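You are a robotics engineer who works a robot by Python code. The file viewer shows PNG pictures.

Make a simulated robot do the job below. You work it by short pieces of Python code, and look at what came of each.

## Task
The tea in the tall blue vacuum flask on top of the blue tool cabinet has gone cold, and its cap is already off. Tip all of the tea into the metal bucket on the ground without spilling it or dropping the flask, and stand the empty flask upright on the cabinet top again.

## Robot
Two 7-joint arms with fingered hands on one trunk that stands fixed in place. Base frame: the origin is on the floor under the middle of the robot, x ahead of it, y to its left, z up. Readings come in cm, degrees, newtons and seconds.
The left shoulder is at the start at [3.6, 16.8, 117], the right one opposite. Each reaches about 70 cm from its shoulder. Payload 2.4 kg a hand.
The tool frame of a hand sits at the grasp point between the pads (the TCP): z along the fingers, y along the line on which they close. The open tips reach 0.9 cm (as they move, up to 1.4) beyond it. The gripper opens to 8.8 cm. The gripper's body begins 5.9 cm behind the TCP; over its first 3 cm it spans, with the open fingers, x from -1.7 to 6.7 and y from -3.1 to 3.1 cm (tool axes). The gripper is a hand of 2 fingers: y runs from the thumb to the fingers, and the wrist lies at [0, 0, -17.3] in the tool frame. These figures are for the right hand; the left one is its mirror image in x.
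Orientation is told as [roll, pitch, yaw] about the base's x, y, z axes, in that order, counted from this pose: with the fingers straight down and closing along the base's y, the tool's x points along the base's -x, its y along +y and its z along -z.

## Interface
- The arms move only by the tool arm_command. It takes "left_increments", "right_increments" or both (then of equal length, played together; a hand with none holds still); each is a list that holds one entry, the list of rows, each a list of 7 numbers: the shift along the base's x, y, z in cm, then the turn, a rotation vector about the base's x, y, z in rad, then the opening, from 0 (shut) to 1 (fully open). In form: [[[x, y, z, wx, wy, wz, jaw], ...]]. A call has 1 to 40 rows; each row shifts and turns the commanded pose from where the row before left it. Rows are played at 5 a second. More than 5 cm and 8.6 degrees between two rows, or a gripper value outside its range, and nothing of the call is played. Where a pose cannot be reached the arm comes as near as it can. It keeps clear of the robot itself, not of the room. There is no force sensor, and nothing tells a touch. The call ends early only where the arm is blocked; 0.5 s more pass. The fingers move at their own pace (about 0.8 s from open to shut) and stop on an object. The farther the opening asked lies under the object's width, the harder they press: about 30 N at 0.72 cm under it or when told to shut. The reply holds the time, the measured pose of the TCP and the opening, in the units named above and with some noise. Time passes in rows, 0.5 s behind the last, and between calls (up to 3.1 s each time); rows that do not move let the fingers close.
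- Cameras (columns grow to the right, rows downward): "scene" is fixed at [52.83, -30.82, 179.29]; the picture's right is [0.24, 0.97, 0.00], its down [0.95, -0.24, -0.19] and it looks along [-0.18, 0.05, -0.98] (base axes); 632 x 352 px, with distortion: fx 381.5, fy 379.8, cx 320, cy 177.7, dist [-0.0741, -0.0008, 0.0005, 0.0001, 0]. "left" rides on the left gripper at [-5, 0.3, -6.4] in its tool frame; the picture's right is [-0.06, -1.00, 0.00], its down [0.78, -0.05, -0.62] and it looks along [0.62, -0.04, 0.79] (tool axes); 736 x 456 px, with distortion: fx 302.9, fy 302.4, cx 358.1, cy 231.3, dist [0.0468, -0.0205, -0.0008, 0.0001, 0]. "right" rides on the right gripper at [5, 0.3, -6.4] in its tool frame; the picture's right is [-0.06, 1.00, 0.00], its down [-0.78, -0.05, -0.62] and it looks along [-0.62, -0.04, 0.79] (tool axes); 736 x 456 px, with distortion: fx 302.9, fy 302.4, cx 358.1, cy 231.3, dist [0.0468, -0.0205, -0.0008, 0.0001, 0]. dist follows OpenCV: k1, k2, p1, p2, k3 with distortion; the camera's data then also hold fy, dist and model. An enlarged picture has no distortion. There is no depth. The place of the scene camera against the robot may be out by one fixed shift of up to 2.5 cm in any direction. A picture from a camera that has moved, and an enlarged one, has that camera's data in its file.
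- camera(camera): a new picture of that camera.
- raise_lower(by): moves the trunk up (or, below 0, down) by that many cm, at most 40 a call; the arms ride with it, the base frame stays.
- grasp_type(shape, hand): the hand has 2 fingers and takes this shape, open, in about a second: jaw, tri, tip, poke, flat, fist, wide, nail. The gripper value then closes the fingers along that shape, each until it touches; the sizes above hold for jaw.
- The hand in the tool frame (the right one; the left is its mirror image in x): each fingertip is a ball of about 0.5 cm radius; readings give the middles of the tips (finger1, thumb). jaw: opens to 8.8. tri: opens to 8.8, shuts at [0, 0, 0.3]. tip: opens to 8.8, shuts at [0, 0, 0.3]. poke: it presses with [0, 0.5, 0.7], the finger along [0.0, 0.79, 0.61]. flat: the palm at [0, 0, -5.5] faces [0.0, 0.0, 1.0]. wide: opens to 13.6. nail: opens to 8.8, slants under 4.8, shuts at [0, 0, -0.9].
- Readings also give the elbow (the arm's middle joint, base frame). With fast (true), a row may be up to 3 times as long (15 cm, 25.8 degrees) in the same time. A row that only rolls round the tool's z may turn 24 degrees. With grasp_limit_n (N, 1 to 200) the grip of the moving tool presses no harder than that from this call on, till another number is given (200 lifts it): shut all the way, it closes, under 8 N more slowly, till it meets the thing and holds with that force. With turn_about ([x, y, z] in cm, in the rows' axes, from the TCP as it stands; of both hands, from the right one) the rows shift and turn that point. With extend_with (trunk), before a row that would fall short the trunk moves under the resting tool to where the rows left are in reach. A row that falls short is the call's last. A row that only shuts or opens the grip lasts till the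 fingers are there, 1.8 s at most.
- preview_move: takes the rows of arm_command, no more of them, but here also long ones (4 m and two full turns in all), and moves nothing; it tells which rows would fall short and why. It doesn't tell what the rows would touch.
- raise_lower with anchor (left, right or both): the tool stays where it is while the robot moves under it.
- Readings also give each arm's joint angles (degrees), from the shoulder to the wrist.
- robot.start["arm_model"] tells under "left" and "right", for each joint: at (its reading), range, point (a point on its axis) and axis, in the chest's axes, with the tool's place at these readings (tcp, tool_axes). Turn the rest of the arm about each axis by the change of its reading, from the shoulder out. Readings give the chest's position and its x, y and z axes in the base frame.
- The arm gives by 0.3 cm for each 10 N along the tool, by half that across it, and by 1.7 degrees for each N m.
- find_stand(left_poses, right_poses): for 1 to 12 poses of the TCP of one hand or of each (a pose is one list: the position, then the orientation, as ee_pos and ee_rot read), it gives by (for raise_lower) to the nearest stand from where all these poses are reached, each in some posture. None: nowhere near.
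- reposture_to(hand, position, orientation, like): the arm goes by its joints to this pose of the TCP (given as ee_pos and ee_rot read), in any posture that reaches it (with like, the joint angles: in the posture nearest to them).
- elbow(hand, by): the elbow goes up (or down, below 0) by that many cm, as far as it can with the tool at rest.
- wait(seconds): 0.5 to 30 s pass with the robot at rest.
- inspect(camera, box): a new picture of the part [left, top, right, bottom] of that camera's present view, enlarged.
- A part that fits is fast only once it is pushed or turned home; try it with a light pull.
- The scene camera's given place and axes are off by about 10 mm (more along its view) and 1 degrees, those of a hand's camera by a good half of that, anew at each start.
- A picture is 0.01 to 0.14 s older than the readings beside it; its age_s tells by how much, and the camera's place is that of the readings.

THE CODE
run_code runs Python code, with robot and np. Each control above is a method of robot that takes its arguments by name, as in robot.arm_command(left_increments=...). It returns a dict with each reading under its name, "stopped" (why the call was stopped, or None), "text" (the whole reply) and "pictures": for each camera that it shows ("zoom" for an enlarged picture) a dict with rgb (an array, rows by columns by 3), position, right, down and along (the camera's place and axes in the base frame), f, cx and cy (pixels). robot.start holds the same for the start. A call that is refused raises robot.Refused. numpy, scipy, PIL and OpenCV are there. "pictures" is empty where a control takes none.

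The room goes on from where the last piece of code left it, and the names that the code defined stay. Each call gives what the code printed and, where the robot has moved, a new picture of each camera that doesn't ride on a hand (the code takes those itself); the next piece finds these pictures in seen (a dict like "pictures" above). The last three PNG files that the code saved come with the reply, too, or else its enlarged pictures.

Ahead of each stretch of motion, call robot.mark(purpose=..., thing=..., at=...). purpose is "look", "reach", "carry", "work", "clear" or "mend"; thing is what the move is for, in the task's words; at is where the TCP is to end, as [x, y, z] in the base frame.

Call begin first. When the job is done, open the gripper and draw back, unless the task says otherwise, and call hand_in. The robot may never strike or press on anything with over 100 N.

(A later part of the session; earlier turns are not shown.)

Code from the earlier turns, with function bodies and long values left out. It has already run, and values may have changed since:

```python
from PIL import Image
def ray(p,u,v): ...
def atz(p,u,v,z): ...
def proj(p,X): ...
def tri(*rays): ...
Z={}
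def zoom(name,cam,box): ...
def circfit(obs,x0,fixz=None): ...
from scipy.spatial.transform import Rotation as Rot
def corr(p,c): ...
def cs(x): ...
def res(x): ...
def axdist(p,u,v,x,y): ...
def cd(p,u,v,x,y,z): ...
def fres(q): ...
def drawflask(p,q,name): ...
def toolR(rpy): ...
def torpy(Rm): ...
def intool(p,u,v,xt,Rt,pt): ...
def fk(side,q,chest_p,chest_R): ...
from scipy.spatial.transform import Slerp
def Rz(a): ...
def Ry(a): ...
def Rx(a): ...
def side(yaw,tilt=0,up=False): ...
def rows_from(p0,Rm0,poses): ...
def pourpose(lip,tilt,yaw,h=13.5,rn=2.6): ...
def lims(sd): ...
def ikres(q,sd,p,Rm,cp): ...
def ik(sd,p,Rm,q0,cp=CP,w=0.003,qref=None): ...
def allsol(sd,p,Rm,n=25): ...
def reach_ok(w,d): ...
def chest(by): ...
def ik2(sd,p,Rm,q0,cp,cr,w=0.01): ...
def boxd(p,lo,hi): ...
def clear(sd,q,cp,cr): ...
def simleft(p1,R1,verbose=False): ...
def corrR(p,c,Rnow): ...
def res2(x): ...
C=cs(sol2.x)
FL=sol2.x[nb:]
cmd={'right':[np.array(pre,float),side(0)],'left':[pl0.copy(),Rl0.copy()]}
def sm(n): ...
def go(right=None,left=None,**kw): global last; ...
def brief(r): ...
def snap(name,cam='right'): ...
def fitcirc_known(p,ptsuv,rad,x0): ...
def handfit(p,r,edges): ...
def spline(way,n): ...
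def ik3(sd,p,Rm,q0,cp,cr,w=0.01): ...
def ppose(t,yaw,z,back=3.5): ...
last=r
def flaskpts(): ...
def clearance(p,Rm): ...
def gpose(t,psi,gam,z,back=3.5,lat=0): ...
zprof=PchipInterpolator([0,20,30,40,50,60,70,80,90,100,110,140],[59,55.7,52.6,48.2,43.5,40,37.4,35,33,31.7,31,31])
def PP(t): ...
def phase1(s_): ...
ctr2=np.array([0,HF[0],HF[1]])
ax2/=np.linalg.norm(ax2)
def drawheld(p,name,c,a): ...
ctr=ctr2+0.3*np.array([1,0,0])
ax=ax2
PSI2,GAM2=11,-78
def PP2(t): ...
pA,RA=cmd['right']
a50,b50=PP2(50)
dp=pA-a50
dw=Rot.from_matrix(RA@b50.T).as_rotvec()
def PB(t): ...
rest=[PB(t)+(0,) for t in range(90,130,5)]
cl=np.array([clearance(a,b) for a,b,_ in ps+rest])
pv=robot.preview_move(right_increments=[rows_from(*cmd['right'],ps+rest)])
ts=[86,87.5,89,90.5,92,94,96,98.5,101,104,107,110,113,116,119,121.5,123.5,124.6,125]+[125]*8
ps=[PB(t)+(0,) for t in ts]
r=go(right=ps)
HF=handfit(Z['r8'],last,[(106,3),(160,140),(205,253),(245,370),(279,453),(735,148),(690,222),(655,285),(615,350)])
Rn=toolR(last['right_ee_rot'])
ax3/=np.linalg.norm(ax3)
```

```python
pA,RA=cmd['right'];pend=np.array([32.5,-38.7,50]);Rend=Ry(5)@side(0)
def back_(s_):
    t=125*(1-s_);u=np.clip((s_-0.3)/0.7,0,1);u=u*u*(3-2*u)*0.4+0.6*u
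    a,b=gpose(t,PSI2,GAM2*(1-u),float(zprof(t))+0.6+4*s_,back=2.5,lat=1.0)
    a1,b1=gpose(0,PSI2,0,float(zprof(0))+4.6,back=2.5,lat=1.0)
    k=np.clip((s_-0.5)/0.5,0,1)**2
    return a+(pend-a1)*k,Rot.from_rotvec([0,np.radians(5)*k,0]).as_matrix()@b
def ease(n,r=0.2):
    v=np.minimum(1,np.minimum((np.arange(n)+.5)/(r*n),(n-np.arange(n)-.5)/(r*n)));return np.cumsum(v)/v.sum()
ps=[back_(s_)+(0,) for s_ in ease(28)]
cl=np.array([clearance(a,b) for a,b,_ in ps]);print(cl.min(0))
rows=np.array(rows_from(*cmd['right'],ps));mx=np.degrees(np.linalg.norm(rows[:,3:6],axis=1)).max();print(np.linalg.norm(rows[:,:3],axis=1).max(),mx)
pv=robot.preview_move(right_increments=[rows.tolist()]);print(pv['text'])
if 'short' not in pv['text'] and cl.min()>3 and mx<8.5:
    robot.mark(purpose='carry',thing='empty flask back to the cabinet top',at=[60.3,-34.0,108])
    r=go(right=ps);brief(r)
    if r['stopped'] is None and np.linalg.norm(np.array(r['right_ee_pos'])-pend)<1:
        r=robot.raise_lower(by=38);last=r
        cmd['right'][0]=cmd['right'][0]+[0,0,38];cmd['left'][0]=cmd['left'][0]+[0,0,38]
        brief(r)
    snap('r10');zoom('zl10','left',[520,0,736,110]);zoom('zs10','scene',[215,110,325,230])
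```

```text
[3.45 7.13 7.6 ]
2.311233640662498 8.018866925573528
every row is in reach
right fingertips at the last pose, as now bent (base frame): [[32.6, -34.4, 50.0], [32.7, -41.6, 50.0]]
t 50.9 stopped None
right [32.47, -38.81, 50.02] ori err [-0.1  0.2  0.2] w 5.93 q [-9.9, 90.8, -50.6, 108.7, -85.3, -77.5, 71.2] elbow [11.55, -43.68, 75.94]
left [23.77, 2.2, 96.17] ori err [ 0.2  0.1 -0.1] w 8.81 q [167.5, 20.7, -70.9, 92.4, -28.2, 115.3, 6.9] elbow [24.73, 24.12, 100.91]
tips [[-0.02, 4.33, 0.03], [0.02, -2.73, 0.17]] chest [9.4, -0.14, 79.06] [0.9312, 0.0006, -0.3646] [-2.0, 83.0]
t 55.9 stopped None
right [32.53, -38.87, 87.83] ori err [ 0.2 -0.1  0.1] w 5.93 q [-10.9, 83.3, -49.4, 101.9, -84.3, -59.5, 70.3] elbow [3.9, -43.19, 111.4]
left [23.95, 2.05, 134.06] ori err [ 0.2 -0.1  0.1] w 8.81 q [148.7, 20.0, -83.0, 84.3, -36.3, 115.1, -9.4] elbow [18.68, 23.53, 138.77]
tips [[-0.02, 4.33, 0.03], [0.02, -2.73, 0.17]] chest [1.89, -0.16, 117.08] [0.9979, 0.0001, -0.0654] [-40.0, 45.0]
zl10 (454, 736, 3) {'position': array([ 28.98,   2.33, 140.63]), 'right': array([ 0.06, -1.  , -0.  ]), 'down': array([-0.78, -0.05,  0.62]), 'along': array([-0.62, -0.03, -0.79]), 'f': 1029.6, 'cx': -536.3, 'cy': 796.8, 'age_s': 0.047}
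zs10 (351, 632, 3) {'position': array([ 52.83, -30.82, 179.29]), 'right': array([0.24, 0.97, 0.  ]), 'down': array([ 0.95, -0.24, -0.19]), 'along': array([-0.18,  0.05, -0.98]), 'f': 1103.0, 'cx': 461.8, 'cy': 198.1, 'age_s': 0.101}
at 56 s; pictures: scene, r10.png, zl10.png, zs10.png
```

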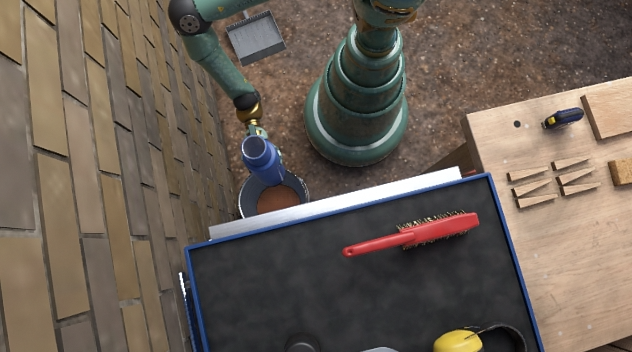

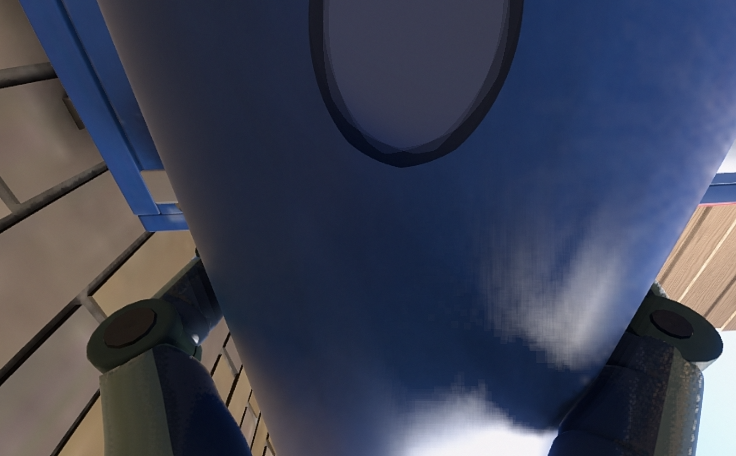

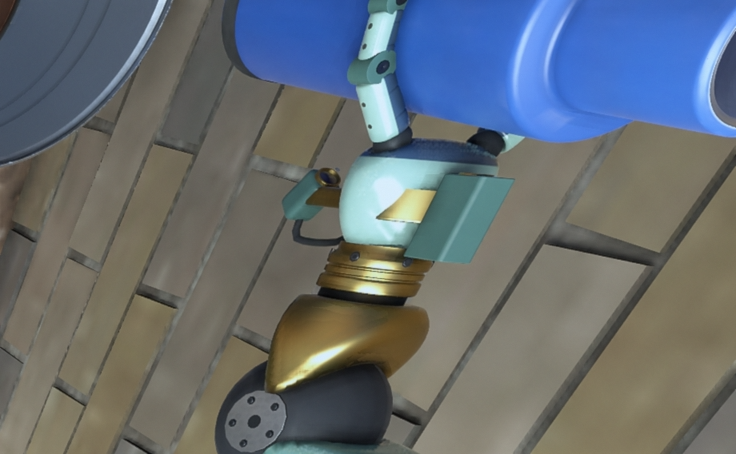

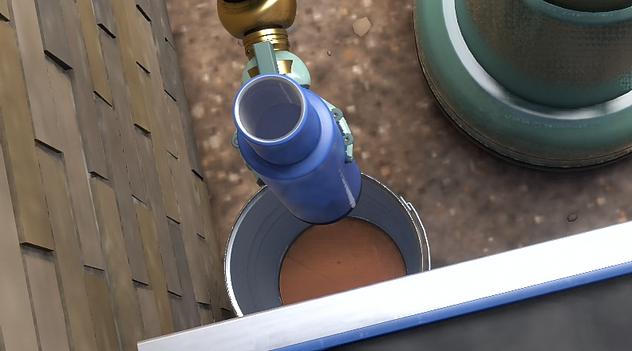

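```python
HF=handfit(Z['r10'],last,[(98,3),(161,168),(197,255),(246,382),(276,453),(735,135),(700,203),(655,282),(610,358)])
Rn=toolR(last['right_ee_rot']);pn=np.array(last['right_ee_pos'])
c4=np.array([0,HF[0],HF[1]]);a4=np.array([-1,HF[2],HF[3]]);a4/=np.linalg.norm(a4);print('axis in base',Rn@a4)
def along(p,u,v):
    X,e=tri(ray(p,u,v),(pn+Rn@c4,Rn@a4));return (X-pn-Rn@c4)@(Rn@a4),e
print('mouth h by scene',along(corr(Z['zs10'],C['S']),270,109))
drawheld(corr(Z['zs10'],C['S']),'a.png',pn+Rn@c4,Rn@a4);drawheld(corr(Z['zl10'],C['L']),'b.png',pn+Rn@c4,Rn@a4)
e1=np.cross(Rn@a4,[0,1,0]);e1/=np.linalg.norm(e1);e2=np.cross(Rn@a4,e1);t=np.linspace(0,2*np.pi,400)
def ringfit(p,uvs,rr,h0):
    hs=np.arange(h0-2,h0+2,0.05);er=[]
    for h in hs:
        uv=proj(p,pn+Rn@c4+Rn@a4*h+rr*(np.outer(np.cos(t),e1)+np.outer(np.sin(t),e2)));er.append(np.mean([np.linalg.norm(uv-q_,axis=1).min() for q_ in np.array(uvs)]))
    return hs[np.argmin(er)],min(er)
print('base by scene',ringfit(corr(Z['zs10'],C['S']),[(305,220),(322,224),(342,218),(356,205)],3.7,-12))
print('base by left',ringfit(corr(Z['zl10'],C['L']),[(224,5),(221,30),(227,55),(240,72)],3.7,-12))
```

```text
axis y,z in tool [ 0.57 -1.21] tilt toward y,z deg [-0.44 -7.49] [-0.02  0.01  0.01  0.02 -0.02 -0.01  0.01  0.01 -0.01]
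axis in base [-0.04 -0.01  1.  ]
mouth h by scene (np.float64(13.058621357737744), [np.float64(0.02291951359682191), np.float64(0.022919513596809833)])
base by scene (np.float64(-11.799999999999969), np.float64(0.6812246203652166))
base by left (np.float64(-12.64999999999998), np.float64(6.5318081746267005))
at 56 s; pictures: a.png, b.png
```

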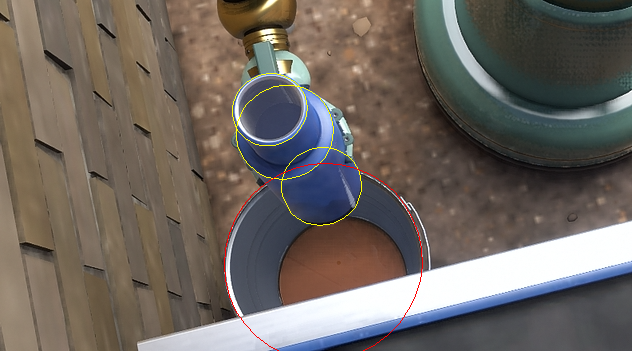

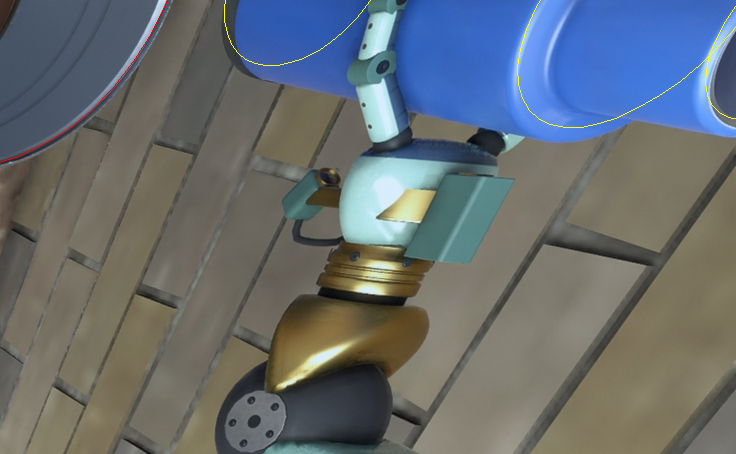

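```python
def placepose(c,a,dz):
    v=side(0)@a;w=np.cross(v,[0,0,1]);Rm=Rot.from_rotvec(w/np.linalg.norm(w)*np.arccos(v[2])).as_matrix()@side(0)
    return np.array([FL[0],FL[1],96.0+12+dz])-Rm@c,Rm
pP,RP=placepose(c4,a4,1.0);print(pP,torpy(RP))
pA,RA=cmd['right']
way=[pA,[33.3,-38.8,98],[36,-38.3,108],[42,-37,113],[50,-35.4,113.7],[57.5,-34.4,112.3],pP]
path=spline(way,28);sl=Slerp([0,1],Rot.from_matrix([RA,RP]))
ps=[(p,sl(min(1,s_*1.5)).as_matrix(),0) for p,s_ in zip(path,sm(28))]
ctr,ax=c4,a4;FP=flaskpts()
print('clear',np.round([min(min(boxd(x,[47.3,-58,0],[49,10,97.7]),boxd(x,[43.5,-58,0],[49,10,93.5])) for x in FP@b.T+a) for a,b,_ in ps],1))
pv=robot.preview_move(right_increments=[rows_from(*cmd['right'],ps)]);print(pv['text'])
if 'short' not in pv['text']:
    r=go(right=ps);brief(r);snap('r11');zoom('zs11','scene',[255,225,365,335])
```

```text
[ 60.74 -34.26 108.85] [ -3.34 -82.54   3.34]
clear [7.9 7.9 7.8 7.8 7.7 7.6 7.5 7.3 7.1 6.7 6.2 5.4 5.2 5.7 4.5 3.6 3.7 3.9 4.1 4.4 4.4 4.6 4.9 5.4 5.9 6.3 6.1 6. ]
every row is in reach
right fingertips at the last pose, as now bent (base frame): [[60.8, -30.0, 108.9], [60.9, -37.1, 108.9]]
t 64.5 stopped None
right [60.7, -34.36, 108.94] ori err [ 0.3 -0.1 -0. ] w 5.92 q [-55.3, 136.5, 18.9, 79.0, -36.6, -31.2, 78.5] elbow [22.19, -34.8, 125.14]
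left [23.81, 2.12, 134.16] ori err [ 0.2 -0.1  0.1] w 8.81 q [149.1, 19.8, -82.9, 84.1, -36.0, 115.3, -9.2] elbow [18.33, 23.28, 139.12]
tips [[-0.02, 4.33, 0.03], [0.02, -2.73, 0.17]] chest [1.96, -0.21, 117.07] [0.9978, 0.0001, -0.067] [-40.0, 45.0]
zs11 (351, 632, 3) {'position': array([ 52.83, -30.82, 179.29]), 'right': array([0.24, 0.97, 0.  ]), 'down': array([ 0.95, -0.24, -0.19]), 'along': array([-0.18,  0.05, -0.98]), 'f': 1186.7, 'cx': 347.5, 'cy': -147.9, 'age_s': 0.082}
at 65 s; pictures: scene, r11.png, zs11.png
```

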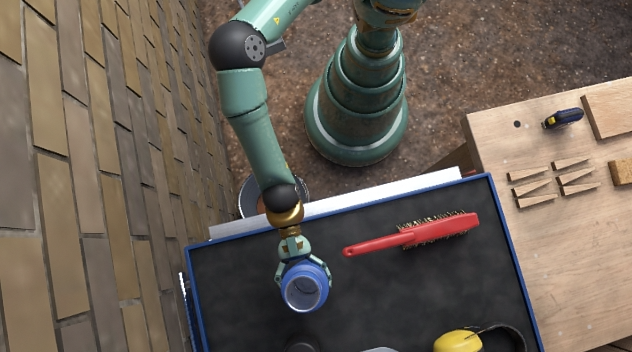

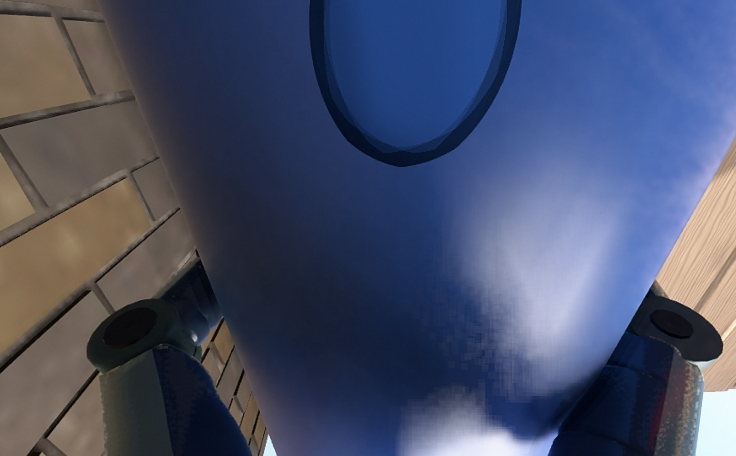

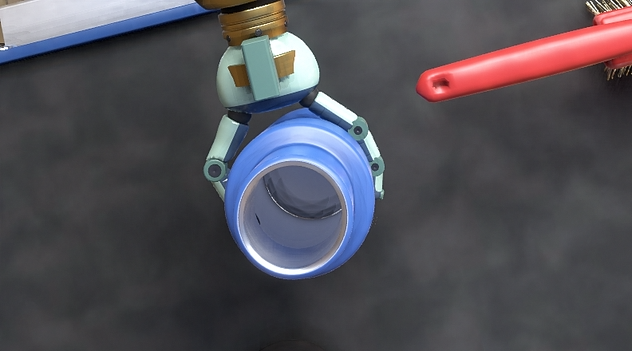

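```python
p=zoom('zs12','scene',[280,262,330,316])
im=np.asarray(p['rgb']).astype(float);im=np.clip((im/255)**0.7*255,0,255).astype(np.uint8)
Image.fromarray(im).resize((1264,702),Image.LANCZOS).save('a.png')
```

```text
zs12 (351, 632, 3) {'position': array([ 52.83, -30.82, 179.29]), 'right': array([0.24, 0.97, 0.  ]), 'down': array([ 0.95, -0.24, -0.19]), 'along': array([-0.18,  0.05, -0.98]), 'f': 2419.2, 'cx': 412.1, 'cy': -538.9, 'age_s': 0.041}
at 65 s; pictures: zs12.png, a.png
```

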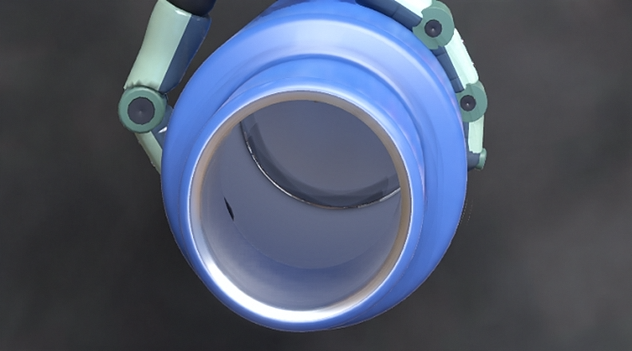

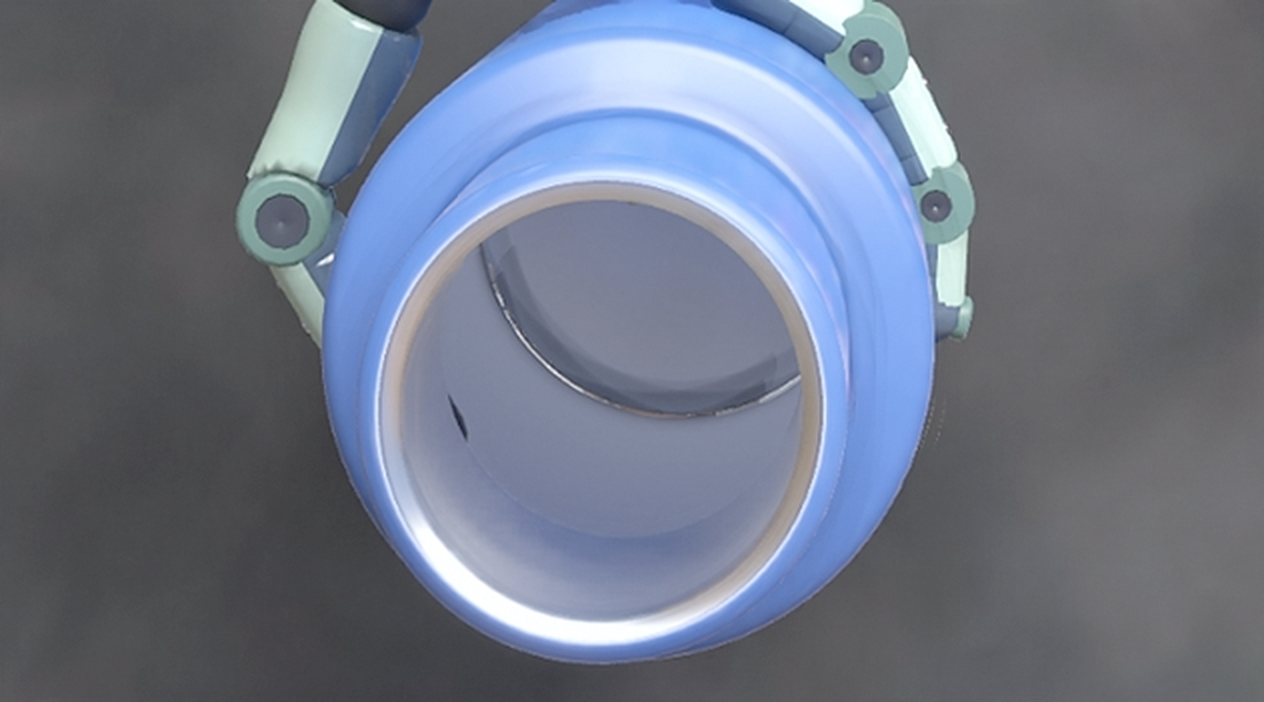

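```python
pA,RA=cmd['right'];pD=pA+[0,0,-1.15]
down=[(pA+(pD-pA)*s_,RA,0) for s_ in sm(5)]+[(pD,RA,0)]
off=RA@np.array([0,0.55,-0.6])
rel=[(pD+off*k,RA,g) for k,g in((0,0.6),(0.05,0.72),(0.25,0.8),(0.5,0.87),(0.8,0.94),(1,1),(1,1))]
pR=pD+off;pE=pR-RA[:,2]*15+[0,0,1.5]
ret=[(pR-RA[:,2]*15*s_+np.array([0,0,1.5])*s_**2,RA,1) for s_ in sm(12)]
pv=robot.preview_move(right_increments=[rows_from(pA,RA,down+rel+ret)]);print(pv['text'],pE)
if 'short' not in pv['text']:
    r=go(right=down);brief(r)
    robot.mark(purpose='clear',thing='empty flask',at=[float(v) for v in pE])
    r=go(right=rel+ret);brief(r);snap('r13');zoom('zs13','scene',[255,240,365,350]);zoom('zs14','scene',[185,110,345,250])
```

```text
every row is in reach
right fingertips at the last pose, as now bent (base frame): [[45.4, -29.5, 111.2], [45.5, -36.6, 111.2]] [ 45.27 -33.7  111.22]
t 66.3 stopped None
right [60.71, -34.27, 108.16] ori err [ 0.3 -0.4 -0.1] w 5.92 q [-57.1, 136.5, 19.7, 78.4, -37.3, -32.2, 78.8] elbow [22.73, -34.6, 124.91]
left [23.77, 2.19, 134.15] ori err [ 0.2 -0.1  0.1] w 8.81 q [148.9, 19.7, -83.0, 84.0, -36.1, 115.3, -9.3] elbow [18.07, 22.99, 138.66]
tips [[-0.02, 4.33, 0.03], [0.02, -2.73, 0.17]] chest [1.97, 0.04, 117.2] [0.9978, 0.0001, -0.066] [-40.0, 45.0]
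t 70.9 stopped None
right [45.13, -33.78, 111.26] ori err [ 0.4  0.1 -0.1] w 8.74 q [-11.6, 123.7, -15.8, 123.1, -33.6, -43.1, 61.0] elbow [9.82, -39.87, 130.3]
left [23.89, 2.09, 134.14] ori err [ 0.2 -0.1  0.1] w 8.81 q [148.9, 19.7, -83.0, 84.0, -36.2, 115.3, -9.4] elbow [18.07, 22.99, 138.66]
tips [[0.0, 4.86, 0.29], [0.09, -5.06, 0.28]] chest [1.87, -0.08, 117.09] [0.9978, 0.0001, -0.0657] [-40.0, 45.0]
zs13 (351, 632, 3) {'position': array([ 52.83, -30.82, 179.29]), 'right': array([0.24, 0.97, 0.  ]), 'down': array([ 0.95, -0.24, -0.19]), 'along': array([-0.18,  0.05, -0.98]), 'f': 1180.2, 'cx': 347.5, 'cy': -194.0, 'age_s': 0.074}
zs14 (351, 632, 3) {'position': array([ 52.83, -30.82, 179.29]), 'right': array([0.24, 0.97, 0.  ]), 'down': array([ 0.95, -0.24, -0.19]), 'along': array([-0.18,  0.05, -0.98]), 'f': 940.7, 'cx': 453.6, 'cy': 169.9, 'age_s': 0.074}
at 71 s; pictures: scene, r13.png, zs13.png, zs14.png
```

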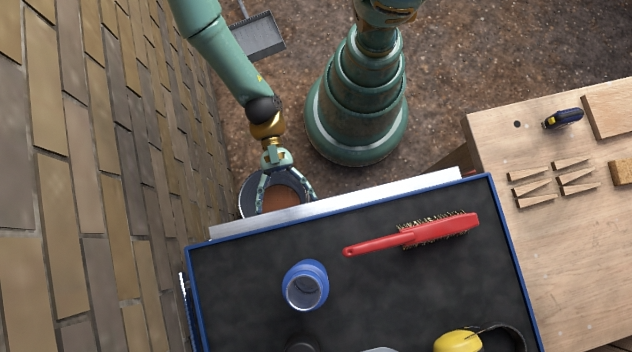

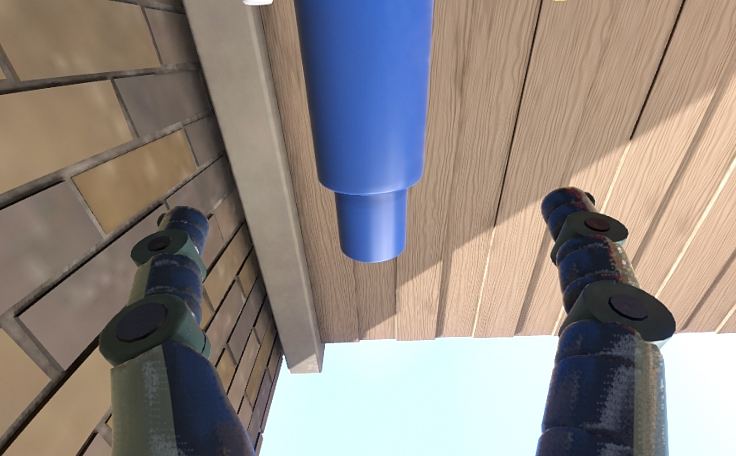

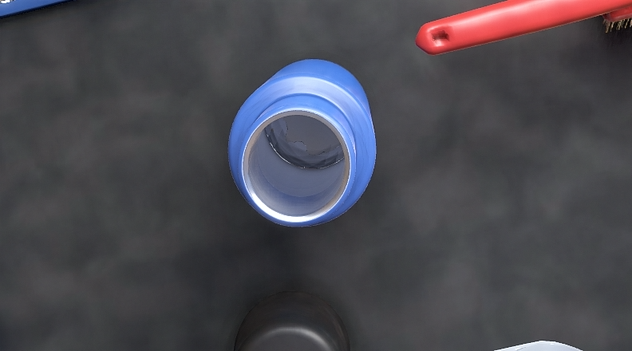

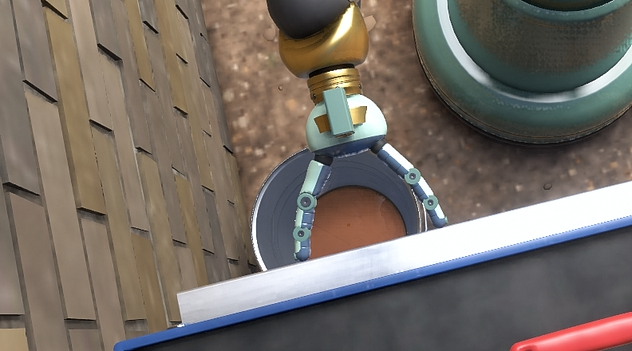

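Request:
hand_in()

```text
Handed in.
```

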